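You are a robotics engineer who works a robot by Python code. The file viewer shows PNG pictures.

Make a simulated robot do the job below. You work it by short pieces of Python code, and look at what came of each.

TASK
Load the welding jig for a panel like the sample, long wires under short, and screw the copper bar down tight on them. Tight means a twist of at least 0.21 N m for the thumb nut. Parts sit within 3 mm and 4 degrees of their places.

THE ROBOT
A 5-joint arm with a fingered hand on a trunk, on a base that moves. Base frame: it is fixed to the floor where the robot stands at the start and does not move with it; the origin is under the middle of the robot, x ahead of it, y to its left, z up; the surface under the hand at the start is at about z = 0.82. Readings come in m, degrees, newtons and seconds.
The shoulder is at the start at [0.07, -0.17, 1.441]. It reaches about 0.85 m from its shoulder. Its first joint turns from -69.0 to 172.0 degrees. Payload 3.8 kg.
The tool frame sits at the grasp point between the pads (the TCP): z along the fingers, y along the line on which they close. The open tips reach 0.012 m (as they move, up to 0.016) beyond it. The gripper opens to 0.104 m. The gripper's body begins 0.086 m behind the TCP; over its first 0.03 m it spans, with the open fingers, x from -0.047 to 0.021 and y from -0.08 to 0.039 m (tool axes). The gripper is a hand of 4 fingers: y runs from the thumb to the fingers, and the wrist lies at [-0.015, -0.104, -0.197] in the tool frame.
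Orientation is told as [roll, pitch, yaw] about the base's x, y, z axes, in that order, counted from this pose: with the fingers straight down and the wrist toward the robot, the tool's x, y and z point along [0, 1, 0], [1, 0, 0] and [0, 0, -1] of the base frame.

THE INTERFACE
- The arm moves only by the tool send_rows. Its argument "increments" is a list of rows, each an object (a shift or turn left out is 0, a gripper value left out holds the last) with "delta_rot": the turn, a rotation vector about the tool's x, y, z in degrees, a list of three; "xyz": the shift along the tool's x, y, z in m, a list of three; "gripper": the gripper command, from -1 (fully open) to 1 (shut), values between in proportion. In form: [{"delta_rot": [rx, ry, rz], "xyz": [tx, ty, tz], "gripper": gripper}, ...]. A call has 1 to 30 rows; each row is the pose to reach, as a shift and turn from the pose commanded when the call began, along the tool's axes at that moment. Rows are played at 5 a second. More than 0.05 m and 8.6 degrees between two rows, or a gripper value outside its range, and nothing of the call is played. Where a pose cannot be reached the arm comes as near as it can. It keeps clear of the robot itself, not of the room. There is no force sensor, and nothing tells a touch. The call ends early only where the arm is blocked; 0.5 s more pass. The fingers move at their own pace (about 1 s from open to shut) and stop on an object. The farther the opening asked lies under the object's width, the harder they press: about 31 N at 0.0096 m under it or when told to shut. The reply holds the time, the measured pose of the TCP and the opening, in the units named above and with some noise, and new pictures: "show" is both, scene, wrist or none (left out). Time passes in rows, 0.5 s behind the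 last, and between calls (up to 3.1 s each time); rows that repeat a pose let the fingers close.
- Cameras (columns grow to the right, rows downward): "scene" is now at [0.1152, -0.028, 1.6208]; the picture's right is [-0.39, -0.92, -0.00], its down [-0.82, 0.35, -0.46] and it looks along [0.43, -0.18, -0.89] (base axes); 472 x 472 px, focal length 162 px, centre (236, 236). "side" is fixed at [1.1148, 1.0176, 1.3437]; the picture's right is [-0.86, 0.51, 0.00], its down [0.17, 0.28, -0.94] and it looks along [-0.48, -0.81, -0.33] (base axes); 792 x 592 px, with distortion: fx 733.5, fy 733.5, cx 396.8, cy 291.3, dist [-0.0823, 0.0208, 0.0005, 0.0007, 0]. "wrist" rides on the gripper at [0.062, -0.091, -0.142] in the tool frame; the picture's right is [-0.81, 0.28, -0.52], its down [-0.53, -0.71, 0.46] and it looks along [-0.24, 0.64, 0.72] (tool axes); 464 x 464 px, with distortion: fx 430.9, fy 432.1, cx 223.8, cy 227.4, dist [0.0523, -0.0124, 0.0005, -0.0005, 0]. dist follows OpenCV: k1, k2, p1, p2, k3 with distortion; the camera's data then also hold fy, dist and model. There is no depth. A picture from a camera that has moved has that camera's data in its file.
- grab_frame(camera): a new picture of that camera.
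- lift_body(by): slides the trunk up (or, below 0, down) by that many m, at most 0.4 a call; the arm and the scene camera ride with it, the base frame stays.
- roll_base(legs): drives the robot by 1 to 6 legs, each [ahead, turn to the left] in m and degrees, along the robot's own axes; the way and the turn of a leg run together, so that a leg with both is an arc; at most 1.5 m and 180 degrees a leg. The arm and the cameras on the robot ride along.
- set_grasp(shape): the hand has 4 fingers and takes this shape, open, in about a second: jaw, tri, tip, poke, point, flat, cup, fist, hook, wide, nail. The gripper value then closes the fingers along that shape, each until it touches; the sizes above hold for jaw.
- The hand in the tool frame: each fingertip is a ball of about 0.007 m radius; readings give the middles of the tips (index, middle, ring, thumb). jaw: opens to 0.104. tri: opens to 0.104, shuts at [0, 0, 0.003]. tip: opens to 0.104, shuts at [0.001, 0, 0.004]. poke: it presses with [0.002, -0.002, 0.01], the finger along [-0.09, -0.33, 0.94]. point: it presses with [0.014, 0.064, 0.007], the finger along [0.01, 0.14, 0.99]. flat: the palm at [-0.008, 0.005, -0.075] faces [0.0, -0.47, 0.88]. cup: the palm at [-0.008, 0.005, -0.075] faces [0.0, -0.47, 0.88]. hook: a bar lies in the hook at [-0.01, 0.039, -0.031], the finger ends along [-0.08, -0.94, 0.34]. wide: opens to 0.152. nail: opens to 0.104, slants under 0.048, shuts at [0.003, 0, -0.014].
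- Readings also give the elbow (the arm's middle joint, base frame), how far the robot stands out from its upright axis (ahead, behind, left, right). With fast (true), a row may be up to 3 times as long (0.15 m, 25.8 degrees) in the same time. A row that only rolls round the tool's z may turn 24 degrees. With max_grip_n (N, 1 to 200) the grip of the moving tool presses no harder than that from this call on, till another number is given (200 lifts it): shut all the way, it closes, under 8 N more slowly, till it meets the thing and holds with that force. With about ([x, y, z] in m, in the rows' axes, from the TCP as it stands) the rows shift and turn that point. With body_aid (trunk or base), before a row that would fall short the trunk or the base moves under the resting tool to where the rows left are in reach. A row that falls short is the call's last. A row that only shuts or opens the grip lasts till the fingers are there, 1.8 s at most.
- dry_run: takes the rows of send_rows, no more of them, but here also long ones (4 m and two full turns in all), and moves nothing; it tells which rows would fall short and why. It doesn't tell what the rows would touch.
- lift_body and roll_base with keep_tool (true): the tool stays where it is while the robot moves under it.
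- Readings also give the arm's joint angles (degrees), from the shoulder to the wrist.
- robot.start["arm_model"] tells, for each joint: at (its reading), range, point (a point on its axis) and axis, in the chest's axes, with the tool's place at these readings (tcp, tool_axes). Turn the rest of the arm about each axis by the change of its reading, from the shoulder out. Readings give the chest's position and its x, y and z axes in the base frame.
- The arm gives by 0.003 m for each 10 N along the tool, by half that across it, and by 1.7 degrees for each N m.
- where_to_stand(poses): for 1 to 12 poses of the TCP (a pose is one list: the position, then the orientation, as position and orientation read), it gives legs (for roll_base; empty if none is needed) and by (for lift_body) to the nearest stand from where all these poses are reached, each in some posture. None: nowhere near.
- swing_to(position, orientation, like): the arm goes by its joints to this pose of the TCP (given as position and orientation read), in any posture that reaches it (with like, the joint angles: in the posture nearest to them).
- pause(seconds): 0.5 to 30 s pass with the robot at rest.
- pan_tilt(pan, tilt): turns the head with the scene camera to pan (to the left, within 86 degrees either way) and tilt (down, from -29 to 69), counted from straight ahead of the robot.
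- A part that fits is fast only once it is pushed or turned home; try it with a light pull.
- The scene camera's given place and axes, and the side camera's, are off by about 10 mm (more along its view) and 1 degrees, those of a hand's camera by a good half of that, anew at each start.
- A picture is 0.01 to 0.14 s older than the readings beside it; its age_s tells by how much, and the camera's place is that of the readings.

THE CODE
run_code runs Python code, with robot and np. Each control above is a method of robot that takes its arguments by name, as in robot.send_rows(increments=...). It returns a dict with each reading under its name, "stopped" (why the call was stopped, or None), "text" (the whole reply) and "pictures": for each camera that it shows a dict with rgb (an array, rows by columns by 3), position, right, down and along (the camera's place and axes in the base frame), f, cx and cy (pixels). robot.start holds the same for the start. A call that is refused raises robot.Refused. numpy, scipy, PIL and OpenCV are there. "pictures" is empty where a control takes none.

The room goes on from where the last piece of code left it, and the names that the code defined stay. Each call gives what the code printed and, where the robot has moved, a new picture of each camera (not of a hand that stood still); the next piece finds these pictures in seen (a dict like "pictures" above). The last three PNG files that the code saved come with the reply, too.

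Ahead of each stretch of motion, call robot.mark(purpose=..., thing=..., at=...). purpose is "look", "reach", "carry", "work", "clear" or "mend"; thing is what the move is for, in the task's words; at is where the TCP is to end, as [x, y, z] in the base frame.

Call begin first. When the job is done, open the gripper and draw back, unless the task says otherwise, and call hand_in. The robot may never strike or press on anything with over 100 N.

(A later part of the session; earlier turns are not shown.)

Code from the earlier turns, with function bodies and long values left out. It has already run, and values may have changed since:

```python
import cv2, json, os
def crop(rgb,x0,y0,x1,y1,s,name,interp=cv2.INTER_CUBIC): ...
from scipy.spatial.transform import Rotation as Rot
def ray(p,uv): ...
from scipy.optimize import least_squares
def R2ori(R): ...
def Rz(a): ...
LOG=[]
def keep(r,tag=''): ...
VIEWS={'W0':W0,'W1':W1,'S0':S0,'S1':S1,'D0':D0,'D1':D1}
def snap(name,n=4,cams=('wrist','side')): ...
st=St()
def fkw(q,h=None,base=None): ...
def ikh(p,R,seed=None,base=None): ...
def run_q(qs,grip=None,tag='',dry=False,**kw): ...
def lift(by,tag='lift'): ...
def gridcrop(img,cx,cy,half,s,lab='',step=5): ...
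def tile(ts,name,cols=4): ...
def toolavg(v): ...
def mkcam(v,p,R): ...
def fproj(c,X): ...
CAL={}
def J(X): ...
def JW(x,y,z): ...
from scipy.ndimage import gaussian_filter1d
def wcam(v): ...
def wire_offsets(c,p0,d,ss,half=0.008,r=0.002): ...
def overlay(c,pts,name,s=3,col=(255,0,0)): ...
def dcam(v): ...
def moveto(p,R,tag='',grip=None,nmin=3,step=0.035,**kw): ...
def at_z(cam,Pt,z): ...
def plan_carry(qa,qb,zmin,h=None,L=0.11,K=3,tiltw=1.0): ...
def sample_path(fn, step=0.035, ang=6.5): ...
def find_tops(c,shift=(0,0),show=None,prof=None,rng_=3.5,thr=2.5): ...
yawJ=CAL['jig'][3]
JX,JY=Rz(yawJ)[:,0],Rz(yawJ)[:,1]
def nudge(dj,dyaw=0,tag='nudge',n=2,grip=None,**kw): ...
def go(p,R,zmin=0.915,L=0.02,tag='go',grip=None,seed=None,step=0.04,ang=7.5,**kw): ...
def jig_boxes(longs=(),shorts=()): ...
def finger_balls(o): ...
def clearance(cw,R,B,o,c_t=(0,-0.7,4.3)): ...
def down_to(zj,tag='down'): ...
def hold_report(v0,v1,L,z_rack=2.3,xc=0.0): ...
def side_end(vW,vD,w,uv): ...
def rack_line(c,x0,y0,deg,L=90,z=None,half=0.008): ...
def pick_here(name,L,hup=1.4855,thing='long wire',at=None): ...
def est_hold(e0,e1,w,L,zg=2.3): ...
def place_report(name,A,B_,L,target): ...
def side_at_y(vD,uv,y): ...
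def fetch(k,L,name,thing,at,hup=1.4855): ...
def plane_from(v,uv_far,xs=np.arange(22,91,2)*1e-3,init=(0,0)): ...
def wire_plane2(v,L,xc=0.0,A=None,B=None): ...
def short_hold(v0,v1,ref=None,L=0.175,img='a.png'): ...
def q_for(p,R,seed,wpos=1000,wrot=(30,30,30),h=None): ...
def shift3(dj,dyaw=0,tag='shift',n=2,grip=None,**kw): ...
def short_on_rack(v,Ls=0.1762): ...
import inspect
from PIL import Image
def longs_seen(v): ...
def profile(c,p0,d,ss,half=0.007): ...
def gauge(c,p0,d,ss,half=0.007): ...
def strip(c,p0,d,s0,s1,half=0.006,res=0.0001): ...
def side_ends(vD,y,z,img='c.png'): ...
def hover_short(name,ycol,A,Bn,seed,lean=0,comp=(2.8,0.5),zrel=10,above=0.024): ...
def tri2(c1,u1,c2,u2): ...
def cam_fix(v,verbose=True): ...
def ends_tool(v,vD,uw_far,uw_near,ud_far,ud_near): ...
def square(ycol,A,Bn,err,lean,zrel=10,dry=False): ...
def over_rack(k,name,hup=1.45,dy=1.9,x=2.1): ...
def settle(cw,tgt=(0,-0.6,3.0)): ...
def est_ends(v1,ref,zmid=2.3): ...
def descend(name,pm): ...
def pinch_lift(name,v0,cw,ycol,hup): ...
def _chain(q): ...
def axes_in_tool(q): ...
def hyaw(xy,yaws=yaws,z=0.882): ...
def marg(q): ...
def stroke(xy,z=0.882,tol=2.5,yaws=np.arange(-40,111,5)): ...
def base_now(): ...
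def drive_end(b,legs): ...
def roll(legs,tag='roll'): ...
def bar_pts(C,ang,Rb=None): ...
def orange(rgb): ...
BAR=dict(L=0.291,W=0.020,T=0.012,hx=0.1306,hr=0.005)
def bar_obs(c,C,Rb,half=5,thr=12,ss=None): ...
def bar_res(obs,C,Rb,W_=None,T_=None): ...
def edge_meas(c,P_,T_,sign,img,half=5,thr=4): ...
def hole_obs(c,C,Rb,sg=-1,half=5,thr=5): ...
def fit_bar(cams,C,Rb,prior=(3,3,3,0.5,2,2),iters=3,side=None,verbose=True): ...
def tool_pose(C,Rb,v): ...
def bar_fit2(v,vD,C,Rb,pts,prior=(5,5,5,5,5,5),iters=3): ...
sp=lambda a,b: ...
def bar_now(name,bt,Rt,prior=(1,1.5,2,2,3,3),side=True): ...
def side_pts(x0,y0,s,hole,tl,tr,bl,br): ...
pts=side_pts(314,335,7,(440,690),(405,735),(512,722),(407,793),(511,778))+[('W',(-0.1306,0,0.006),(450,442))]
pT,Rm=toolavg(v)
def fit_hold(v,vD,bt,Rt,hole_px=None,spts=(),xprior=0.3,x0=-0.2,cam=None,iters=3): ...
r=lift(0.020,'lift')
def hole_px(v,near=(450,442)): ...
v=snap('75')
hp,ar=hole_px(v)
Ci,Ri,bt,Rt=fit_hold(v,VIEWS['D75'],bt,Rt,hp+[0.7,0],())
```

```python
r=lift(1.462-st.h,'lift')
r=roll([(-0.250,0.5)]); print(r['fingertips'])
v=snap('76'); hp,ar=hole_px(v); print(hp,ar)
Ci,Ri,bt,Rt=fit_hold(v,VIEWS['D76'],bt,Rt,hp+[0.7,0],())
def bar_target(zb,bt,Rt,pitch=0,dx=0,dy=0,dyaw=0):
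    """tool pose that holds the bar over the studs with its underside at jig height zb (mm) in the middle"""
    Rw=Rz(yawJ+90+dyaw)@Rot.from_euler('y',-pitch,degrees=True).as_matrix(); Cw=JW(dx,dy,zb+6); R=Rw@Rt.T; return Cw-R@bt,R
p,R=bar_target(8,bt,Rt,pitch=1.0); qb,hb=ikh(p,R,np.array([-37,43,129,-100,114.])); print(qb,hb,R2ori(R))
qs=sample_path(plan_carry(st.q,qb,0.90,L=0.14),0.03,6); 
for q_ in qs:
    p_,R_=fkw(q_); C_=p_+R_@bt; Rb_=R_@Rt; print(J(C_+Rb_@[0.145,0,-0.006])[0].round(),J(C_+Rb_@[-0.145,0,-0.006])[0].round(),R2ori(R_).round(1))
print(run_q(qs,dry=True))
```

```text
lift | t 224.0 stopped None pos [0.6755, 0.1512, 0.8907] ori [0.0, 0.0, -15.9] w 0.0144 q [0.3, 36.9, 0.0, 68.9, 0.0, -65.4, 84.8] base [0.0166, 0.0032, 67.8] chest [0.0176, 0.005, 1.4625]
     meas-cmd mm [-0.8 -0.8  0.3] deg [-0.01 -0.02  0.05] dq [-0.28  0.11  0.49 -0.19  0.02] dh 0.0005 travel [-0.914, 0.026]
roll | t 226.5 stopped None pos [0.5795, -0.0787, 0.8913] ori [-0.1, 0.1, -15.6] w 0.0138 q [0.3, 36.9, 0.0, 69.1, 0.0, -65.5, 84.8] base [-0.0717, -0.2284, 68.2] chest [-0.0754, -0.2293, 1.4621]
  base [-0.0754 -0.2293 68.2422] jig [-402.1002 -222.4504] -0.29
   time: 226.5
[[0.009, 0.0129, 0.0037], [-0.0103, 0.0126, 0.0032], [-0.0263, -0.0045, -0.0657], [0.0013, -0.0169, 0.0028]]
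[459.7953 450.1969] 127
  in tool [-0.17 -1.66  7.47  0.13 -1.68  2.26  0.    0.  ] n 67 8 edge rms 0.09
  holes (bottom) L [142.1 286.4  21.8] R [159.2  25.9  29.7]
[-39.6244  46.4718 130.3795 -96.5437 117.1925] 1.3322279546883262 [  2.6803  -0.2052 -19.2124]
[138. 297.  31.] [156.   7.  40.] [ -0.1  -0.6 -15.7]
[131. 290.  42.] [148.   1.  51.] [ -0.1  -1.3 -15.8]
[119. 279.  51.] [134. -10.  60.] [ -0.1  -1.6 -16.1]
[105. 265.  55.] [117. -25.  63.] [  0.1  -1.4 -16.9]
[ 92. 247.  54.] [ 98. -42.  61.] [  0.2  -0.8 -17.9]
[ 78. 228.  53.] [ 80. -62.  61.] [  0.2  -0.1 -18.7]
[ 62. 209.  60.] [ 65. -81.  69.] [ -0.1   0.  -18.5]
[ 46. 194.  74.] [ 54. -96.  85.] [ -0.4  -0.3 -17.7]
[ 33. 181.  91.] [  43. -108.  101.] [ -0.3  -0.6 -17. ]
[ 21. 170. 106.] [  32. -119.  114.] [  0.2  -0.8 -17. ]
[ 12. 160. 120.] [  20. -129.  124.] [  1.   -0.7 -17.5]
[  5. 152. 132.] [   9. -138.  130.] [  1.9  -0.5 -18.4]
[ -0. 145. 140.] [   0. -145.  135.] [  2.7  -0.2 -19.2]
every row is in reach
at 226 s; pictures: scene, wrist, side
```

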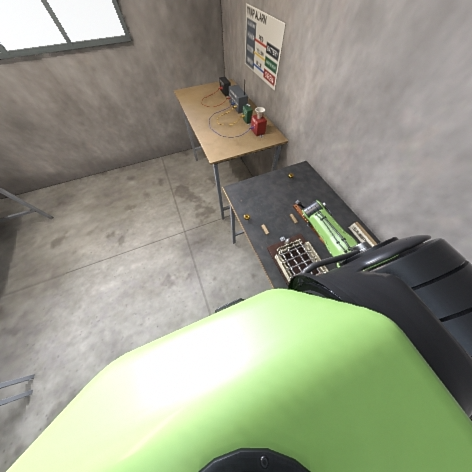

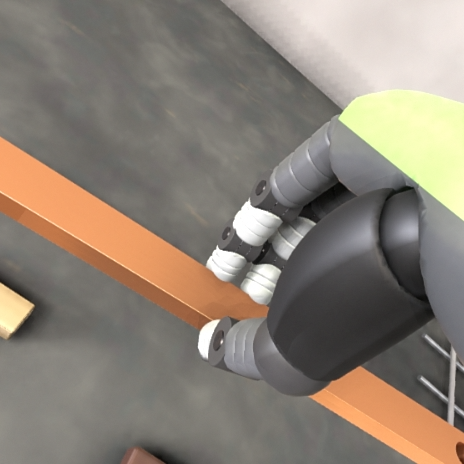

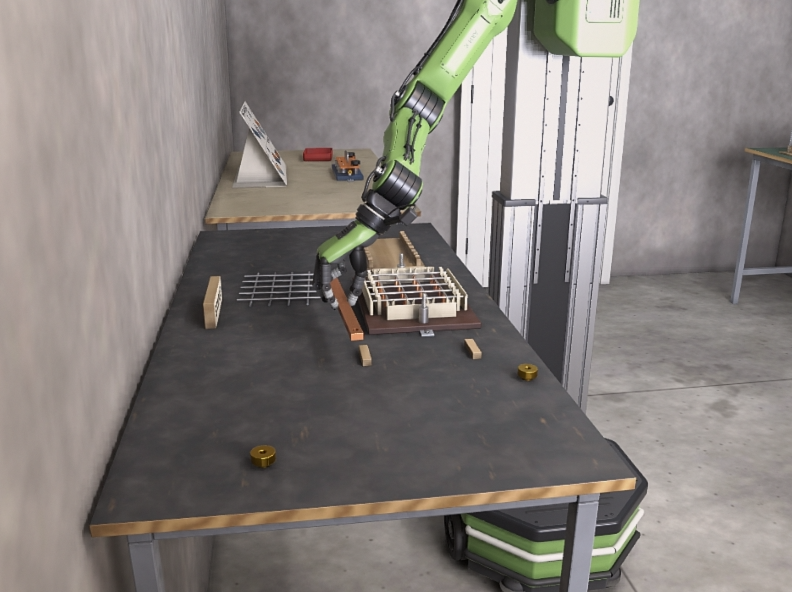

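```python
Rmid=Rot.from_rotvec(np.radians([0.3,-0.9,1.7])).as_matrix()@np.diag([1,-1,-1.])
p,R=bar_target(8,bt,Rmid,pitch=0); qb,hb=ikh(p,R,np.array([-37,43,129,-100,114.])); print(qb,hb)
robot.mark(purpose='carry',thing='copper bar',at=p.tolist())
qs=sample_path(plan_carry(st.q,qb,0.90,L=0.14),0.026,6); assert 'every row' in run_q(qs,dry=True)
r=run_q(qs,tag='carry')
r=lift(hb+0.044-st.h,'lower'); print(r['fingertips'])
v=snap('77'); Image.fromarray(v['rgb']).resize((1160,1160),Image.LANCZOS).save('a.png'); crop(VIEWS['D77']['rgb'],370,220,470,330,9,'b.png',cv2.INTER_LANCZOS4)
```

```text
[-37.5994  44.783  129.4175 -98.6376 114.4322] 1.3349342366694015
carry | t 230.5 stopped None pos [0.3829, -0.1694, 1.0006] ori [0.8, -0.3, -19.4] w 0.0139 q [-37.6, 44.9, 0.0, 129.7, 0.0, -98.8, 114.3] base [-0.0717, -0.2284, 68.2] chest [-0.0755, -0.2301, 1.462]
     meas-cmd mm [1.1 0.5 0.5] deg [-0.09  0.04  0.37] dq [-0.    0.12  0.28 -0.16 -0.13] dh 0.0 travel [-0.914, 0.026]
lower | t 231.9 stopped None pos [0.3809, -0.1703, 0.9182] ori [0.9, -0.1, -19.5] w 0.0139 q [-37.5, 44.6, 0.0, 129.4, 0.0, -98.5, 114.1] base [-0.0717, -0.2284, 68.2] chest [-0.0743, -0.2289, 1.3804]
     meas-cmd mm [-0.9 -0.4  1.2] deg [0.08 0.2  0.27] dq [ 0.1  -0.18 -0.02  0.14 -0.33] dh 0.0015 travel [-0.831, 0.109]
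[[0.0072, 0.0119, 0.0038], [-0.0094, 0.0123, 0.004], [-0.0263, -0.0045, -0.0657], [-0.001, -0.0169, 0.0024]]
at 232 s; pictures: scene, wrist, side, a.png, b.png
```

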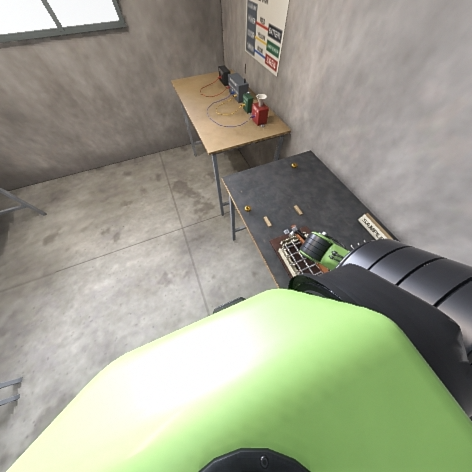

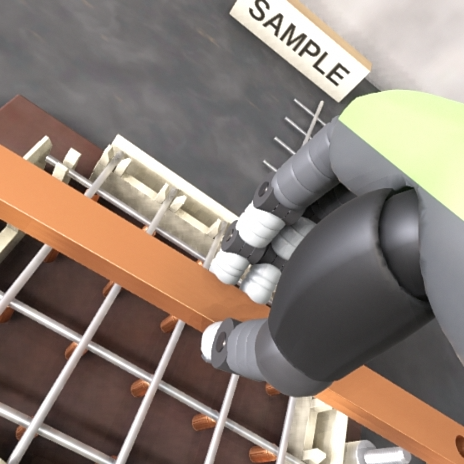

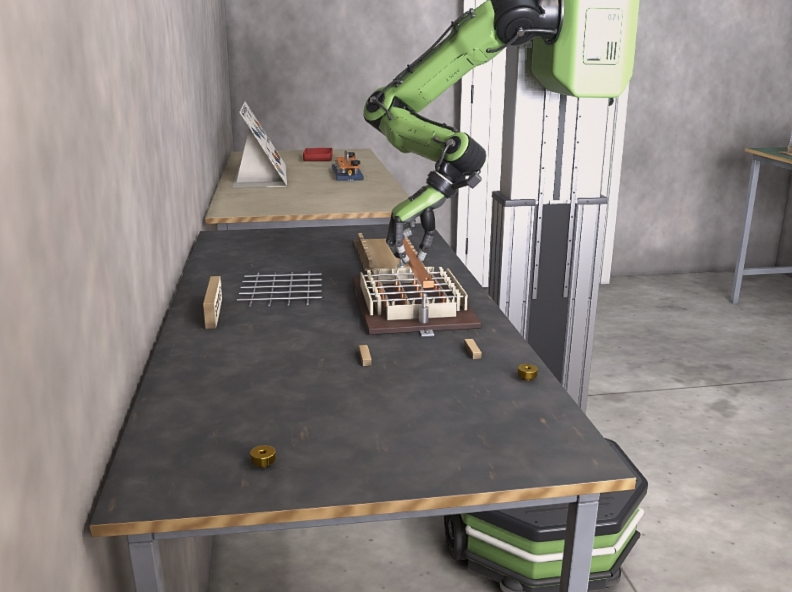

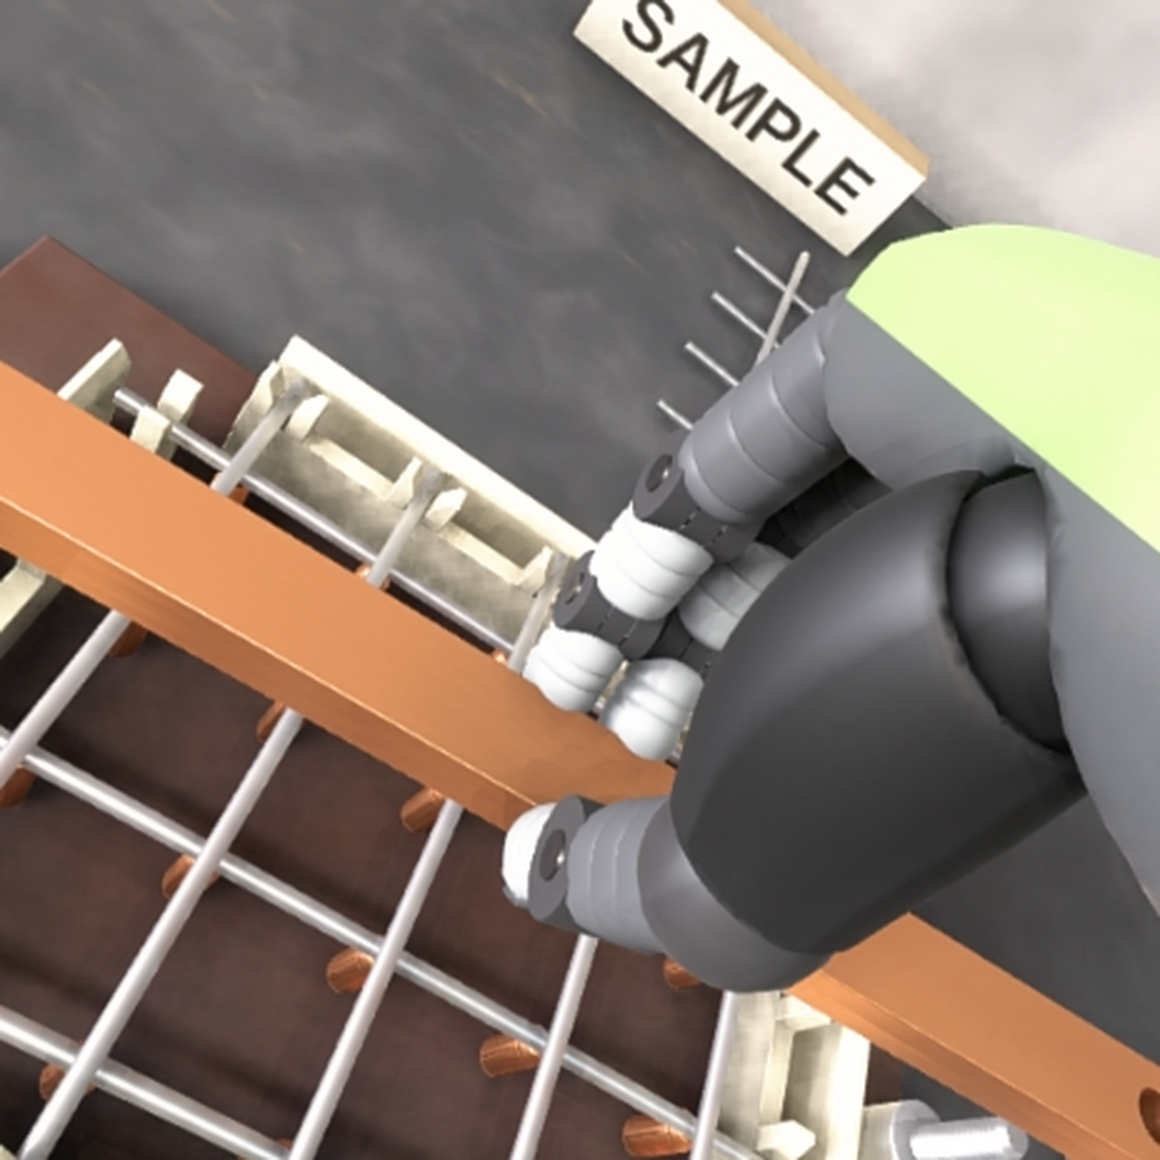

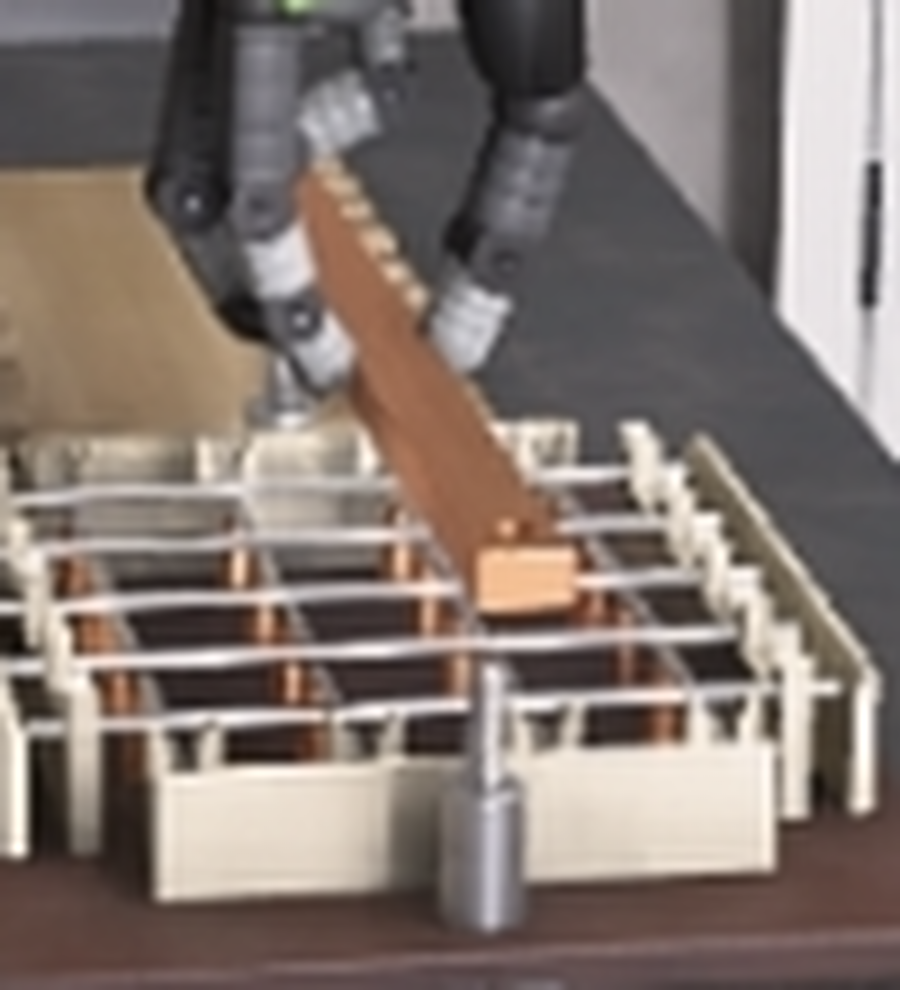

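```python
def grid_obs(c,half=0.004,longs=(-57.15,-19.05,19.05,57.15),shorts=(-76.2,-38.1,0,38.1,76.2),thr=2.0):
    ob=[]
    for kind,vals in(('L',longs),('S',shorts)):
        for a in vals:
            p0_,dd=(JW(a,0,2),JY) if kind=='L' else (JW(0,a,6),JX)
            ss=[s for s in (np.arange(-88,89,3) if kind=='L' else np.arange(-69,70,3)) if min(abs(s-b) for b in((-76.2,-38.1,0,38.1,76.2) if kind=='L' else (-57.15,-19.05,19.05,57.15)))>6]
            o=[k for k in wire_offsets(c,p0_,dd,np.array(ss)*1e-3,half=half) if k[2]>thr]
            if len(o)<4: continue
            s=np.array([k[0] for k in o])*1e3; y=np.array([k[1] for k in o])*1e3; m=np.abs(y-np.median(y))<0.7
            if m.sum()<4: continue
            for k,mm in zip(o,m):
                if mm: ob.append(((kind,a),p0_,dd,fproj(c,[k[4]])[0]))
    return ob
def cam_grid(v,pts=(),verbose=True,prior=(1.2,1.2,1.2,0.15,0.15,0.15),**kw):
    c0=wcam(v); Rc=np.c_[c0['right'],c0['down'],c0['along']]; x=np.zeros(6); RJ=Rz(yawJ)
    mk=lambda x: mkcam(v,c0['position']+RJ@x[:3]*1e-3,Rot.from_rotvec(RJ@np.radians(x[3:6])).as_matrix()@Rc)
    for it in range(2):
        ob=grid_obs(mk(x),half=[0.0055,0.004][it],**kw); keys=sorted(set(o[0] for o in ob)); U_=np.array([o[3] for o in ob]); P0=np.array([o[1] for o in ob]); D_=np.array([o[2] for o in ob]); ki=np.array([keys.index(o[0]) for o in ob])
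        def f(z):
            c=mk(z[:6]); r_=ray(c,U_); n=np.cross(D_,r_); n/=np.linalg.norm(n,axis=1,keepdims=True); e=((P0-c['position'])*n).sum(1)*1e3
            return np.r_[(e+z[6:][ki])/0.3,z[:6]/np.array(prior),z[6:]/0.25,np.ravel([(fproj(c,[P1])[0]-u)/0.5 for P1,u in pts])]
        s=least_squares(f,np.r_[x,np.zeros(len(keys))],loss='soft_l1'); x=s.x[:6]
    if verbose: print('  cam',x.round(2),'wires',{k:round(float(z),2) for k,z in zip(keys,s.x[6:])},len(ob))
    return mk(x)
CG={}
for nm in('W77','W63','W64','W62','W60','W58'): CG[nm]=cam_grid(VIEWS[nm])
tile([gridcrop(VIEWS[nm]['rgb'],*fproj(CG[nm],[JW(0,sy*130.6,34.3)])[0],16,10,nm+str(np.round(fproj(CG[nm],[JW(0,sy*130.6,34.3)])[0],1))) for nm,sy in(('W77',-1),('W63',-1),('W62',-1),('W63',1),('W62',1),('W60',1))],'a.png',3)
```

```text
  cam [-0.01  0.44 -1.15 -0.18  0.05  0.  ] wires {('L', -57.15): -0.02, ('L', -19.05): 0.15, ('L', 57.15): -0.15, ('S', -76.2): 0.36, ('S', -38.1): -0.59, ('S', 0): -0.06, ('S', 38.1): 0.06, ('S', 76.2): 0.01} 137
  cam [-0.91  1.24 -0.71  0.    0.01 -0.15] wires {('L', -57.15): 0.01, ('L', -19.05): 0.21, ('L', 19.05): -0.65, ('S', -38.1): -0.15, ('S', 0): 0.24, ('S', 38.1): 0.04, ('S', 76.2): -0.18} 151
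  cam [-1.01  0.63 -0.11 -0.09  0.   -0.18] wires {('L', -57.15): 0.05, ('L', -19.05): 0.14, ('L', 19.05): -0.76, ('S', -76.2): 0.14, ('S', -38.1): -0.26, ('S', 0): 0.12, ('S', 38.1): 0.04, ('S', 76.2): -0.22} 164
  cam [-0.55  1.75 -0.6  -0.02 -0.03 -0.11] wires {('L', -57.15): 0.01, ('L', -19.05): 0.4, ('L', 19.05): -0.3, ('L', 57.15): -0.08, ('S', -38.1): -0.13, ('S', 0): 0.25, ('S', 38.1): 0.01, ('S', 76.2): -0.18} 164
  cam [-0.32  0.51 -0.48 -0.06 -0.09 -0.11] wires {('L', -57.15): -0.09, ('L', -19.05): 0.1, ('L', 19.05): -0.73, ('L', 57.15): 1.0, ('S', -38.1): -0.43, ('S', 0): 0.14, ('S', 38.1): 0.12, ('S', 76.2): 0.01} 171
  cam [-0.84 -0.14  0.5  -0.16 -0.05 -0.02] wires {('L', -57.15): -0.02, ('L', -19.05): -0.04, ('L', 19.05): -0.23, ('L', 57.15): 0.47, ('S', 0): 0.01, ('S', 38.1): 0.01, ('S', 76.2): -0.01} 164
at 232 s; pictures: a.png
```

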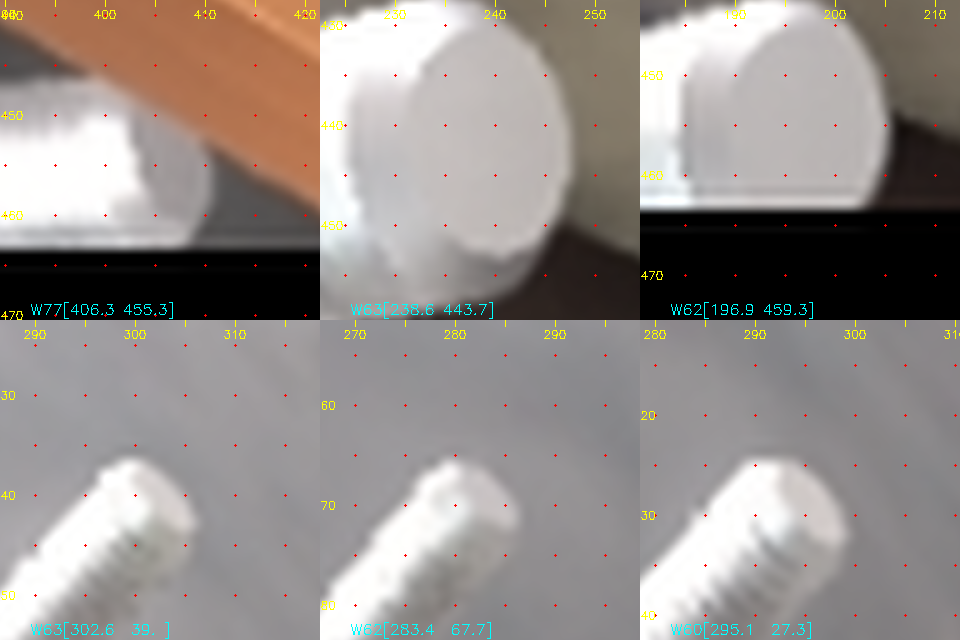

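```python
def multi(obs):
    f=lambda X: np.ravel([(fproj(c,[JW(*X)])[0]-u)*np.linalg.norm(JW(*X)-c['position'])/c['f']*1e3/w_ for c,u,w_ in obs]); s=least_squares(f,[0,np.sign(1)*0,34]); return s.x,np.round(s.fun,1)
dS=dcam(VIEWS['D64'])
tile([gridcrop(VIEWS['D65']['rgb'],424,296,10,16,'L'),gridcrop(VIEWS['D66']['rgb'],424,296,10,16,'L'),gridcrop(VIEWS['D61a']['rgb'],402,257,10,16,'R'),gridcrop(VIEWS['D77']['rgb'],428,283,10,16,'bar end')],'b.png',4)
print(fproj(dS,[JW(0,130.6,34.3),JW(0,-130.6,34.3)]))
SR,e=multi([(CG['W63'],(239.5,441.4),0.5),(CG['W62'],(197.6,454.6),0.5),(CG['W77'],(406.7,455.2),0.5)]); print(SR,e)
SL,e=multi([(CG['W63'],(302.7,40.0),0.5),(CG['W62'],(283.3,69.0),0.5),(CG['W60'],(295.5,28.7),0.5),(dS,(423.9,293.6),0.6)]); print(SL,e)
print('tip dia',23.5*np.dot(JW(*SR)-CG['W63']['position'],CG['W63']['along'])/431*1e3)
cg=CG['W77']; v=VIEWS['W77']
def cam_tool(c):
    Rc=np.c_[c['right'],c['down'],c['along']]; Rm=Rc@CAL['mR'].T; return c['position']-Rm@CAL['mp'],Rm
def fit_hold(c,vD,bt,Rt,spts=(),xprior=0.3,x0=-0.2,sprior=0.3,iters=3,hole=True):
    d=dcam(vD); pT,Rm=cam_tool(c)
    x=np.r_[bt*1e3,np.degrees(Rot.from_matrix(Rt@np.diag([1,-1,-1])).as_rotvec()),0,0]
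    pose=lambda x:(pT+Rm@x[:3]*1e-3,Rm@Rot.from_rotvec(np.radians(x[3:6])).as_matrix()@np.diag([1,-1,-1.]))
    for it in range(iters+1):
        C,Rb=pose(x); eo=bar_obs(c,C,Rb,half=[8,5,3,3][it],thr=8); ho=hole_obs(c,C,Rb,half=[0,4,3,2.5][it]) if it>0 and hole else []
        def f(x):
            C,Rb=pose(x)
            return np.r_[bar_res(eo,C,Rb)/0.6,[(fproj(c,[C+Rb@P1])[0]-u)@n/0.4 for c_,P1,u,n,g in ho],np.ravel([(fproj(d,[C+Rb@np.array(P1)])[0]+x[6:8]-u)/0.3 for k,P1,u in spts]),(x[0]-x0)/xprior,x[3]/3,x[6:8]/sprior]
        s=least_squares(f,x,loss='soft_l1'); x=s.x
    C,Rb=pose(x); print('  in tool',x.round(2),'n',len(eo),len(ho),'edge',round(float(np.median(np.abs(s.fun[:len(eo)]))*0.6),2))
    print('  holes (bottom) L',J(C+Rb@[0.1306,0,-0.006])[0].round(1),'R',J(C+Rb@[-0.1306,0,-0.006])[0].round(1))
    return C,Rb,x[:3]*1e-3,Rm.T@Rb
pts=side_pts(370,220,9,None,(476,551),(577,544),(477,615),(576,608))
Ci,Ri,bt,Rt=fit_hold(cg,VIEWS['D77'],bt,Rt,pts)
_=fit_hold(cg,VIEWS['D77'],bt,Rt,())
overlay(cg,bar_pts(Ci,0,Ri),'a.png',s=2.5)
```

```text
[[423.8893 293.5866]
 [401.2439 253.5758]]
[  -0.4114 -129.8369   35.175 ] [ 0.1 -0.9  0.1  1.  -0.1  0.2]
[  0.2776 129.7522  34.098 ] [-0.1  0.1  0.1 -0.4 -0.5 -0.  -0.8 -0.2]
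tip dia 6.886060485294584
  in tool [-0.39 -2.09  7.09  0.2  -1.46  0.66  0.04 -0.35] n 67 8 edge 0.1
  holes (bottom) L [ -4.1 129.9  50.6] R [   1.7 -131.2   54.3]
  in tool [-0.28 -1.9   7.43 -0.05 -1.66  0.78  0.    0.  ] n 67 8 edge 0.1
  holes (bottom) L [ -3.6 130.   49.8] R [   1.6 -131.1   54.4]
at 232 s; pictures: b.png, a.png
```

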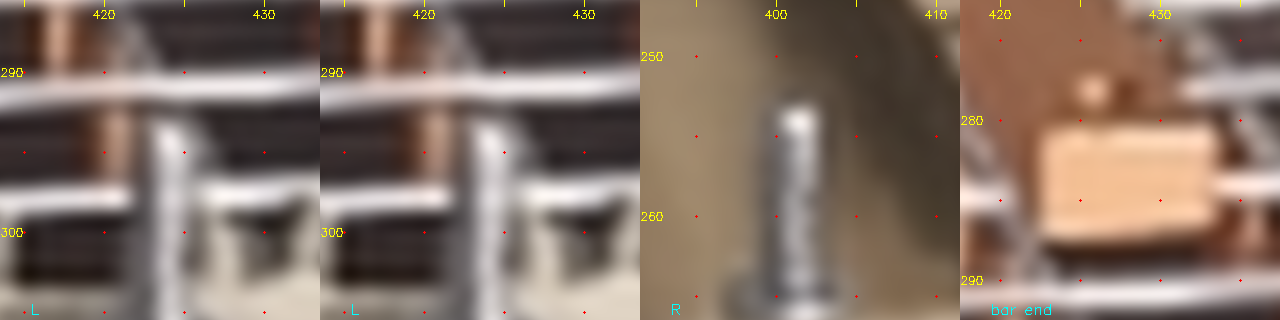

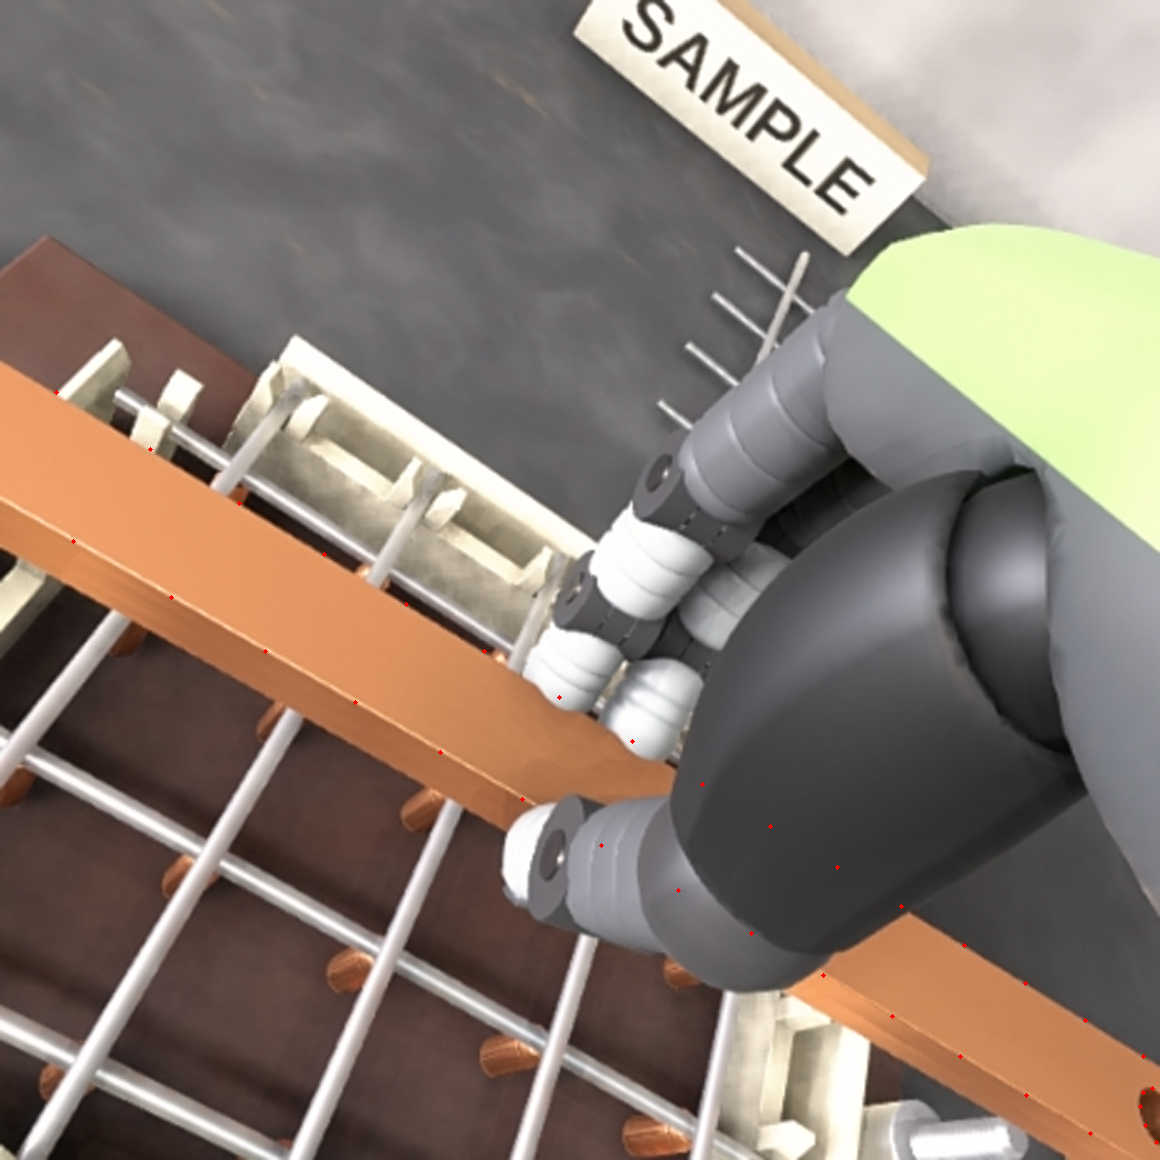

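```python
BAR['hx']=0.1300; HX=0.1300
STUD={'L':np.array([0.2,129.9,34.3]),'R':np.array([-0.3,-129.9,34.6])}
def holes(C,Rb): return J(C+Rb@[HX,0,-0.006])[0],J(C+Rb@[-HX,0,-0.006])[0]
def bar_correct(hl,hr,dz,gain=1.0,dpitch=0):
    el=(STUD['L']-hl)[:2]; er=(STUD['R']-hr)[:2]; dj=(el+er)/2*gain; dyaw=-np.degrees((el[0]-er[0])/260)*gain; print('  shift',dj.round(2),'yaw',round(dyaw,2))
    p,R=fkw(st.q); p2=p+Rz(yawJ)@np.r_[dj,dz]*1e-3; R2=Rot.from_rotvec(JX*np.radians(dpitch)).as_matrix()@Rz(dyaw)@R; qa,ha=ikh(p2,R2,st.q); print('  arm move changes height by',round((st.h-ha)*1e3+dz,1)); return p2,R2,ha
p2,R2,ha=bar_correct(np.array([-4.1,128.8,50.6]),np.array([1.7,-131.2,54.3]),-12.5)
assert abs((st.h-ha)*1e3-12.5)<8
moveto(p2,R2,'align',nmin=2); r=lift(ha-st.h,'lower'); print(r['fingertips'])
def bar_look(name):
    v=snap(name); c=cam_grid(v); crop(VIEWS['D'+name]['rgb'],395,240,455,315,14,'b.png',cv2.INTER_LANCZOS4); return v,c
v,cg=bar_look('78')
_s=inspect.getsource(fit_hold).replace('0.1306','HX').replace('x0=-0.2','x0=-0.8'); exec(_s)
Ci,Ri,bt,Rt=fit_hold(cg,VIEWS['D78'],bt,Rt,())
overlay(cg,np.r_[bar_pts(Ci,0,Ri),[JW(*STUD['R'])]],'a.png',s=2.5)
```

```text
shift [1.15 1.2 ] yaw -1.39
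  arm move changes height by -2.4
align | t 233.2 stopped None pos [0.3818, -0.1694, 0.9156] ori [0.8, -0.1, -20.7] w 0.0144 q [-36.7, 44.0, 0.0, 128.7, 0.0, -99.1, 114.2] base [-0.0717, -0.2284, 68.2] chest [-0.074, -0.2288, 1.3804]
     meas-cmd mm [-1.5 -0.2  1. ] deg [-0.01  0.23  0.46] dq [-0.07 -0.01  0.11  0.17 -0.37] dh 0.0015 travel [-0.831, 0.109]
lower | t 234.0 stopped None pos [0.3831, -0.1694, 0.9058] ori [0.8, -0.2, -20.7] w 0.0139 q [-36.7, 44.1, 0.0, 128.7, 0.0, -99.2, 114.3] base [-0.0717, -0.2284, 68.2] chest [-0.0747, -0.2298, 1.37]
     meas-cmd mm [-0.2 -0.2  1.3] deg [-0.05  0.14  0.46] dq [-0.07  0.09  0.11  0.07 -0.27] dh 0.0011 travel [-0.821, 0.119]
[[0.0095, 0.0123, 0.0047], [-0.009, 0.0142, 0.0043], [-0.0263, -0.0045, -0.0657], [-0.0019, -0.0164, 0.0022]]
  cam [ 0.17  0.4  -0.53 -0.13  0.03 -0.01] wires {('L', -57.15): -0.02, ('L', -19.05): 0.15, ('L', 57.15): -0.14, ('S', -76.2): 0.57, ('S', -38.1): -0.57, ('S', 0): -0.04, ('S', 38.1): 0.02, ('S', 76.2): 0.02} 129
  in tool [ -0.77  -5.88   0.91 -16.89   0.96  -3.66   0.     0.  ] n 66 2 edge 0.11
  holes (bottom) L [-11.3 130.   49.5] R [   8.9 -129.1   44.8]
at 234 s; pictures: scene, wrist, side, b.png, a.png
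```

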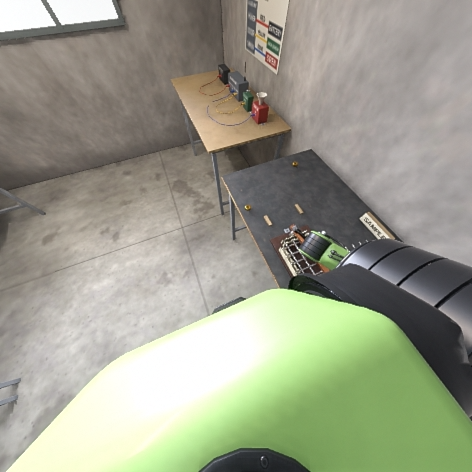

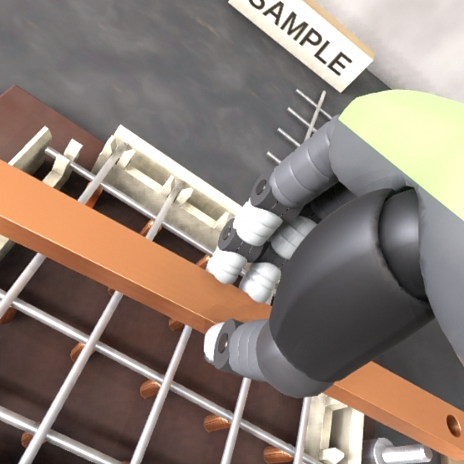

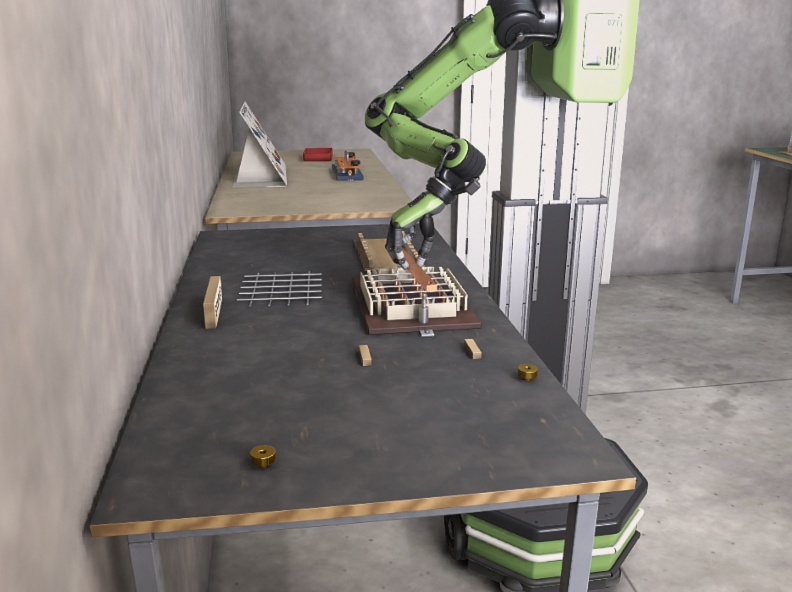

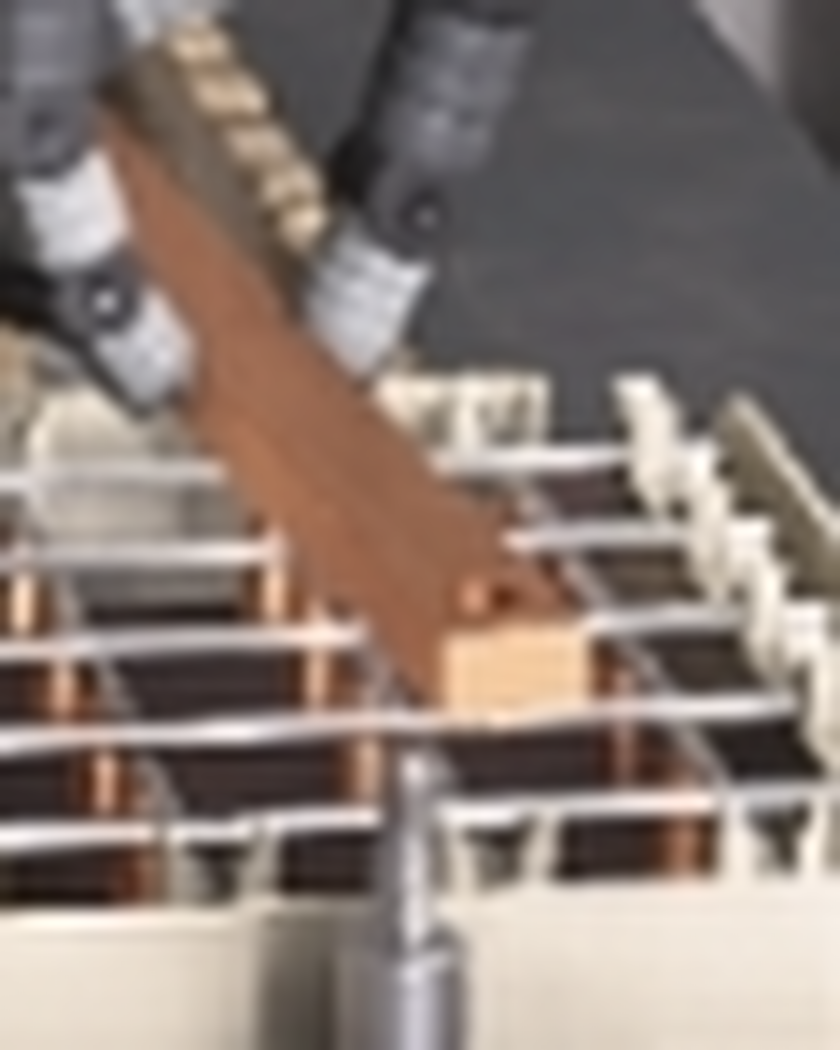

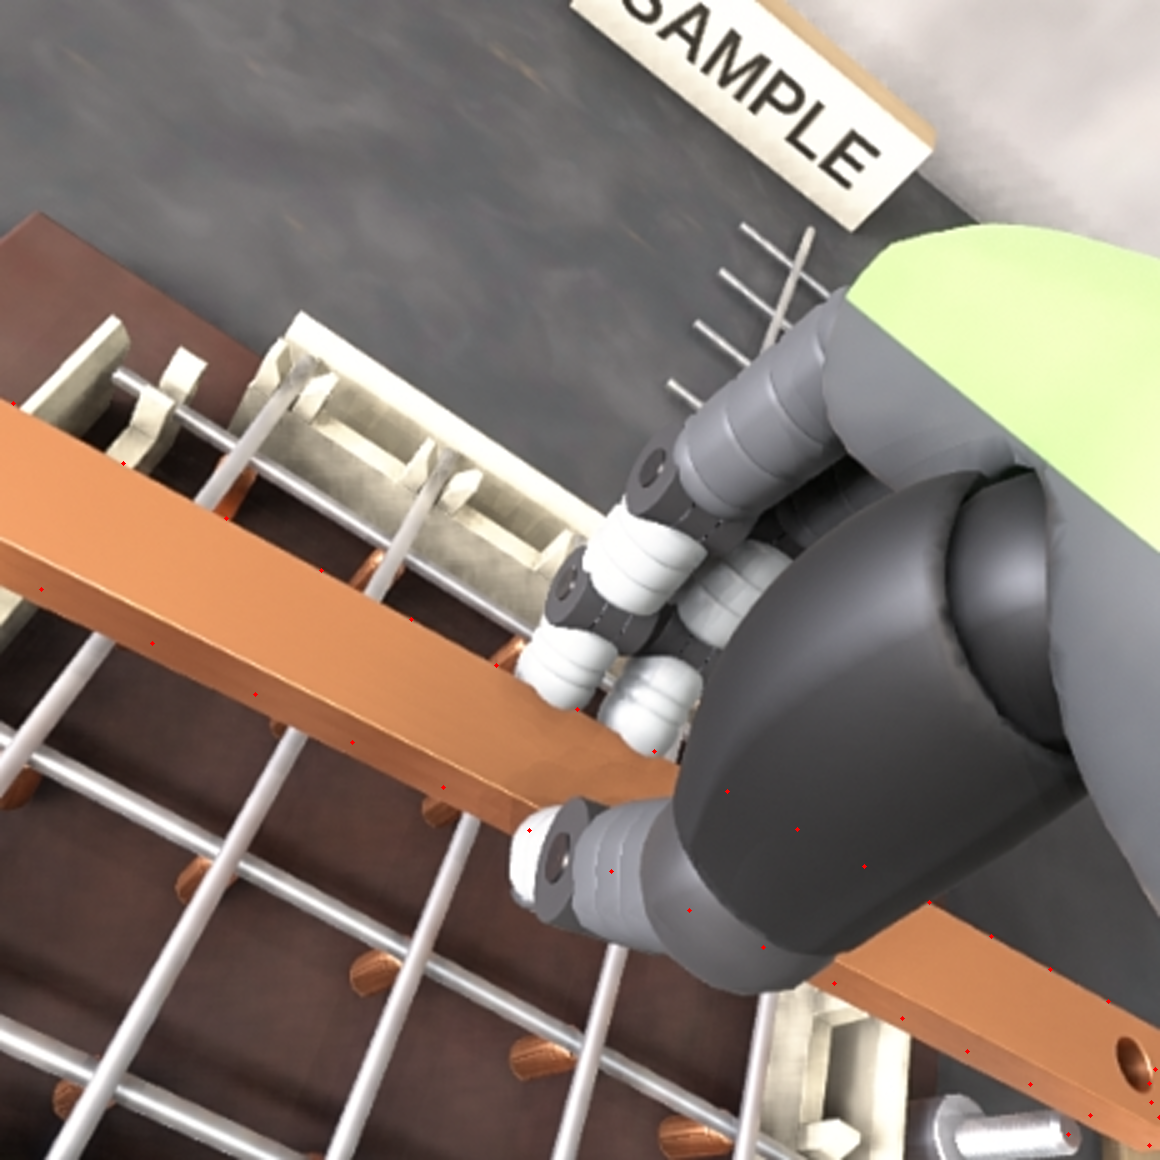

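```python
g=robot.grab_frame(camera='wrist'); print(g['taken'],g['text'][:300],{k:x for k,x in g['pictures']['wrist'].items() if k!='rgb'})
v2=snap('78b'); print(hole_px(VIEWS['W78'],(450,425)),hole_px(v2,(450,425)),hole_px(seen['wrist'],(450,425)))
print(np.abs(v2['rgb'].astype(float)-VIEWS['W78']['rgb']).mean())
print([(l['tag'],l['time']) for l in LOG[-14:]])
```

```text
taken {'position': array([ 0.3189, -0.0812,  1.0474]), 'right': array([-0.0354, -0.8609,  0.5075]), 'down': array([-0.8518, -0.2396, -0.4659]), 'along': array([ 0.5227, -0.4488, -0.7248]), 'f': 430.9, 'cx': 223.8, 'cy': 227.4, 'fy': 432.1, 'dist': array([ 0.0523, -0.0124,  0.0005, -0.0005,  0.    ]), 'model': 'radial', 'age_s': 0.039}
(array([452.402 , 425.5477]), np.int32(199)) (array([452.3538, 425.5333]), np.int32(195)) (array([452.402 , 425.5477]), np.int32(199))
5.902450579667063
[('lay back', 216.3), ('lay flat', 217.1), ('open', 218.5), ('centre', 219.4), ('down', 220.3), ('grip', 221.4), ('lift', 222.3), ('lift', 223.2), ('lift', 224.0), ('roll', 226.5), ('carry', 230.5), ('lower', 231.9), ('align', 233.2), ('lower', 234.0)]
at 234 s; pictures: none, as the robot has not moved
```

```python
for k in range(2):
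    r=robot.pause(seconds=0.5); d_=keep(r,'pause'); d_['cmd']=(st.q.copy(),st.h,st.base.copy()); v2=snap('79_%d'%k); 
    try: print(hole_px(v2,(450,432)),r['fingertips'])
    except Exception as e: print(e)
tile([VIEWS[n]['rgb'] for n in('W77','W78','W79_0','W79_1')],'a.png',2)
```

```text
pause | t 234.5 stopped None pos [0.3832, -0.1694, 0.9056] ori [0.8, -0.2, -20.7] w 0.0139 q [-36.7, 44.1, 0.0, 128.7, 0.0, -99.1, 114.3] base [-0.0717, -0.2284, 68.2] chest [-0.0748, -0.2298, 1.3701]
(array([451.9505, 427.1535]), np.int32(202)) [[0.0095, 0.0123, 0.0047], [-0.0087, 0.0133, 0.0041], [-0.0263, -0.0045, -0.0657], [-0.0012, -0.0157, 0.0019]]
pause | t 235.0 stopped None pos [0.3831, -0.1694, 0.9056] ori [0.8, -0.2, -20.7] w 0.0139 q [-36.7, 44.1, 0.0, 128.7, 0.0, -99.1, 114.3] base [-0.0717, -0.2284, 68.2] chest [-0.0748, -0.2298, 1.3701]
(array([451.8534, 430.7853]), np.int32(191)) [[0.0089, 0.0126, 0.0035], [-0.0087, 0.0133, 0.0041], [-0.0263, -0.0045, -0.0657], [-0.0012, -0.0157, 0.0019]]
at 235 s; pictures: scene, wrist, side, a.png
```

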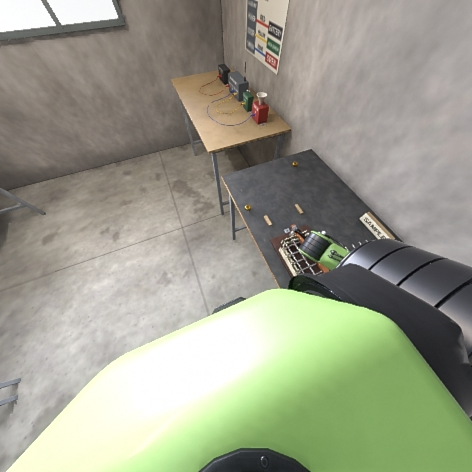

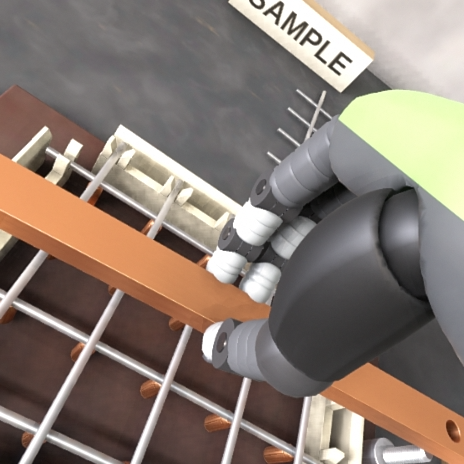

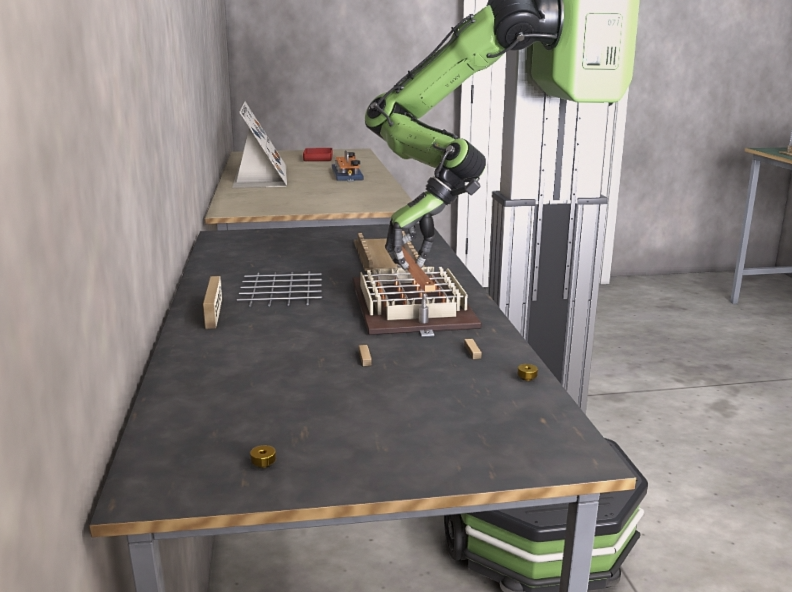

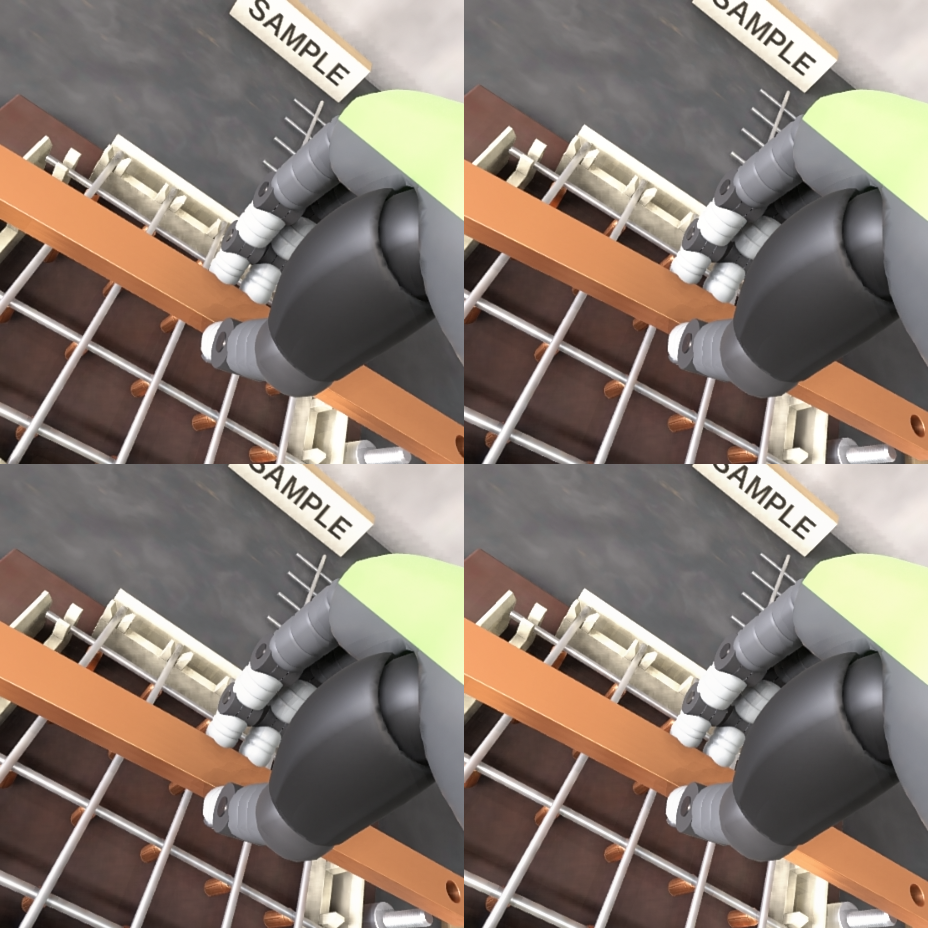

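```python
def hole_px(v,near=(452,438)):
    sub=v['rgb'][405:464,430:464].astype(float); g=sub.sum(-1)/3; o=sub[...,0]-sub[...,2]; med=np.median(g[o>60])
    m=(g<med-38)&(o>25); n,lab,stt,cen=cv2.connectedComponentsWithStats(m.astype(np.uint8)); ks=[k for k in range(1,n) if 25<stt[k,4]<300 and stt[k,3]<26]; k=max(ks,key=lambda k:stt[k,4]); return cen[k]+[430,405],stt[k,4]
def wait(sec,name):
    r=robot.pause(seconds=sec); d_={k:x for k,x in r.items() if k not in('pictures','text')}; d_['tag']='pause'; d_['cmd']=(st.q.copy(),st.h,st.base.copy()); LOG.append(d_); v=snap(name,n=2)
    return v
def left_edge(v):
    o=orange(v['rgb'])[120:240,3]; dg=gaussian_filter1d(o,1,order=1); k=dg.argmax(); return 120+k+0.5*(dg[k-1]-dg[k+1])/(dg[k-1]-2*dg[k]+dg[k+1])
for n in('W73','W74','W75','W76','W77','W78','W79_0','W79_1'): print(n,VIEWS[n]['st']['time'],hole_px(VIEWS[n]),round(left_edge(VIEWS[n]),1))
for k,s in enumerate((0.7,0.6,0.5)):
    v2=wait(s,'80_%d'%k); print(LOG[-1]['time'],hole_px(v2),round(left_edge(v2),1),LOG[-1]['gripper_width'])
```

```text
W73 221.4 (array([456.5357, 442.5153]), np.int32(196)) 140.7
W74 222.3 (array([448.1398, 441.4785]), np.int32(186)) 137.2
W75 223.2 (array([447.7377, 441.8197]), np.int32(183)) 136.5
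W76 226.5 (array([460.0072, 451.2086]), np.int32(139)) 138.2
W77 231.9 (array([459.922 , 444.4539]), np.int32(141)) 145.8
W78 234.0 (array([452.1889, 425.3167]), np.int32(180)) 160.4
W79_0 234.5 (array([451.8343, 427.3646]), np.int32(181)) 158.2
W79_1 235.0 (array([451.5665, 430.4162]), np.int32(173)) 154.9
235.7 (array([457.9326, 448.6461]), np.int32(178)) 139.4 0.0132
236.3 (array([458.9026, 452.1299]), np.int32(154)) 135.9 0.0133
236.8 (array([458.8733, 453.5267]), np.int32(150)) 134.2 0.0133
at 237 s; pictures: scene, wrist, side
```

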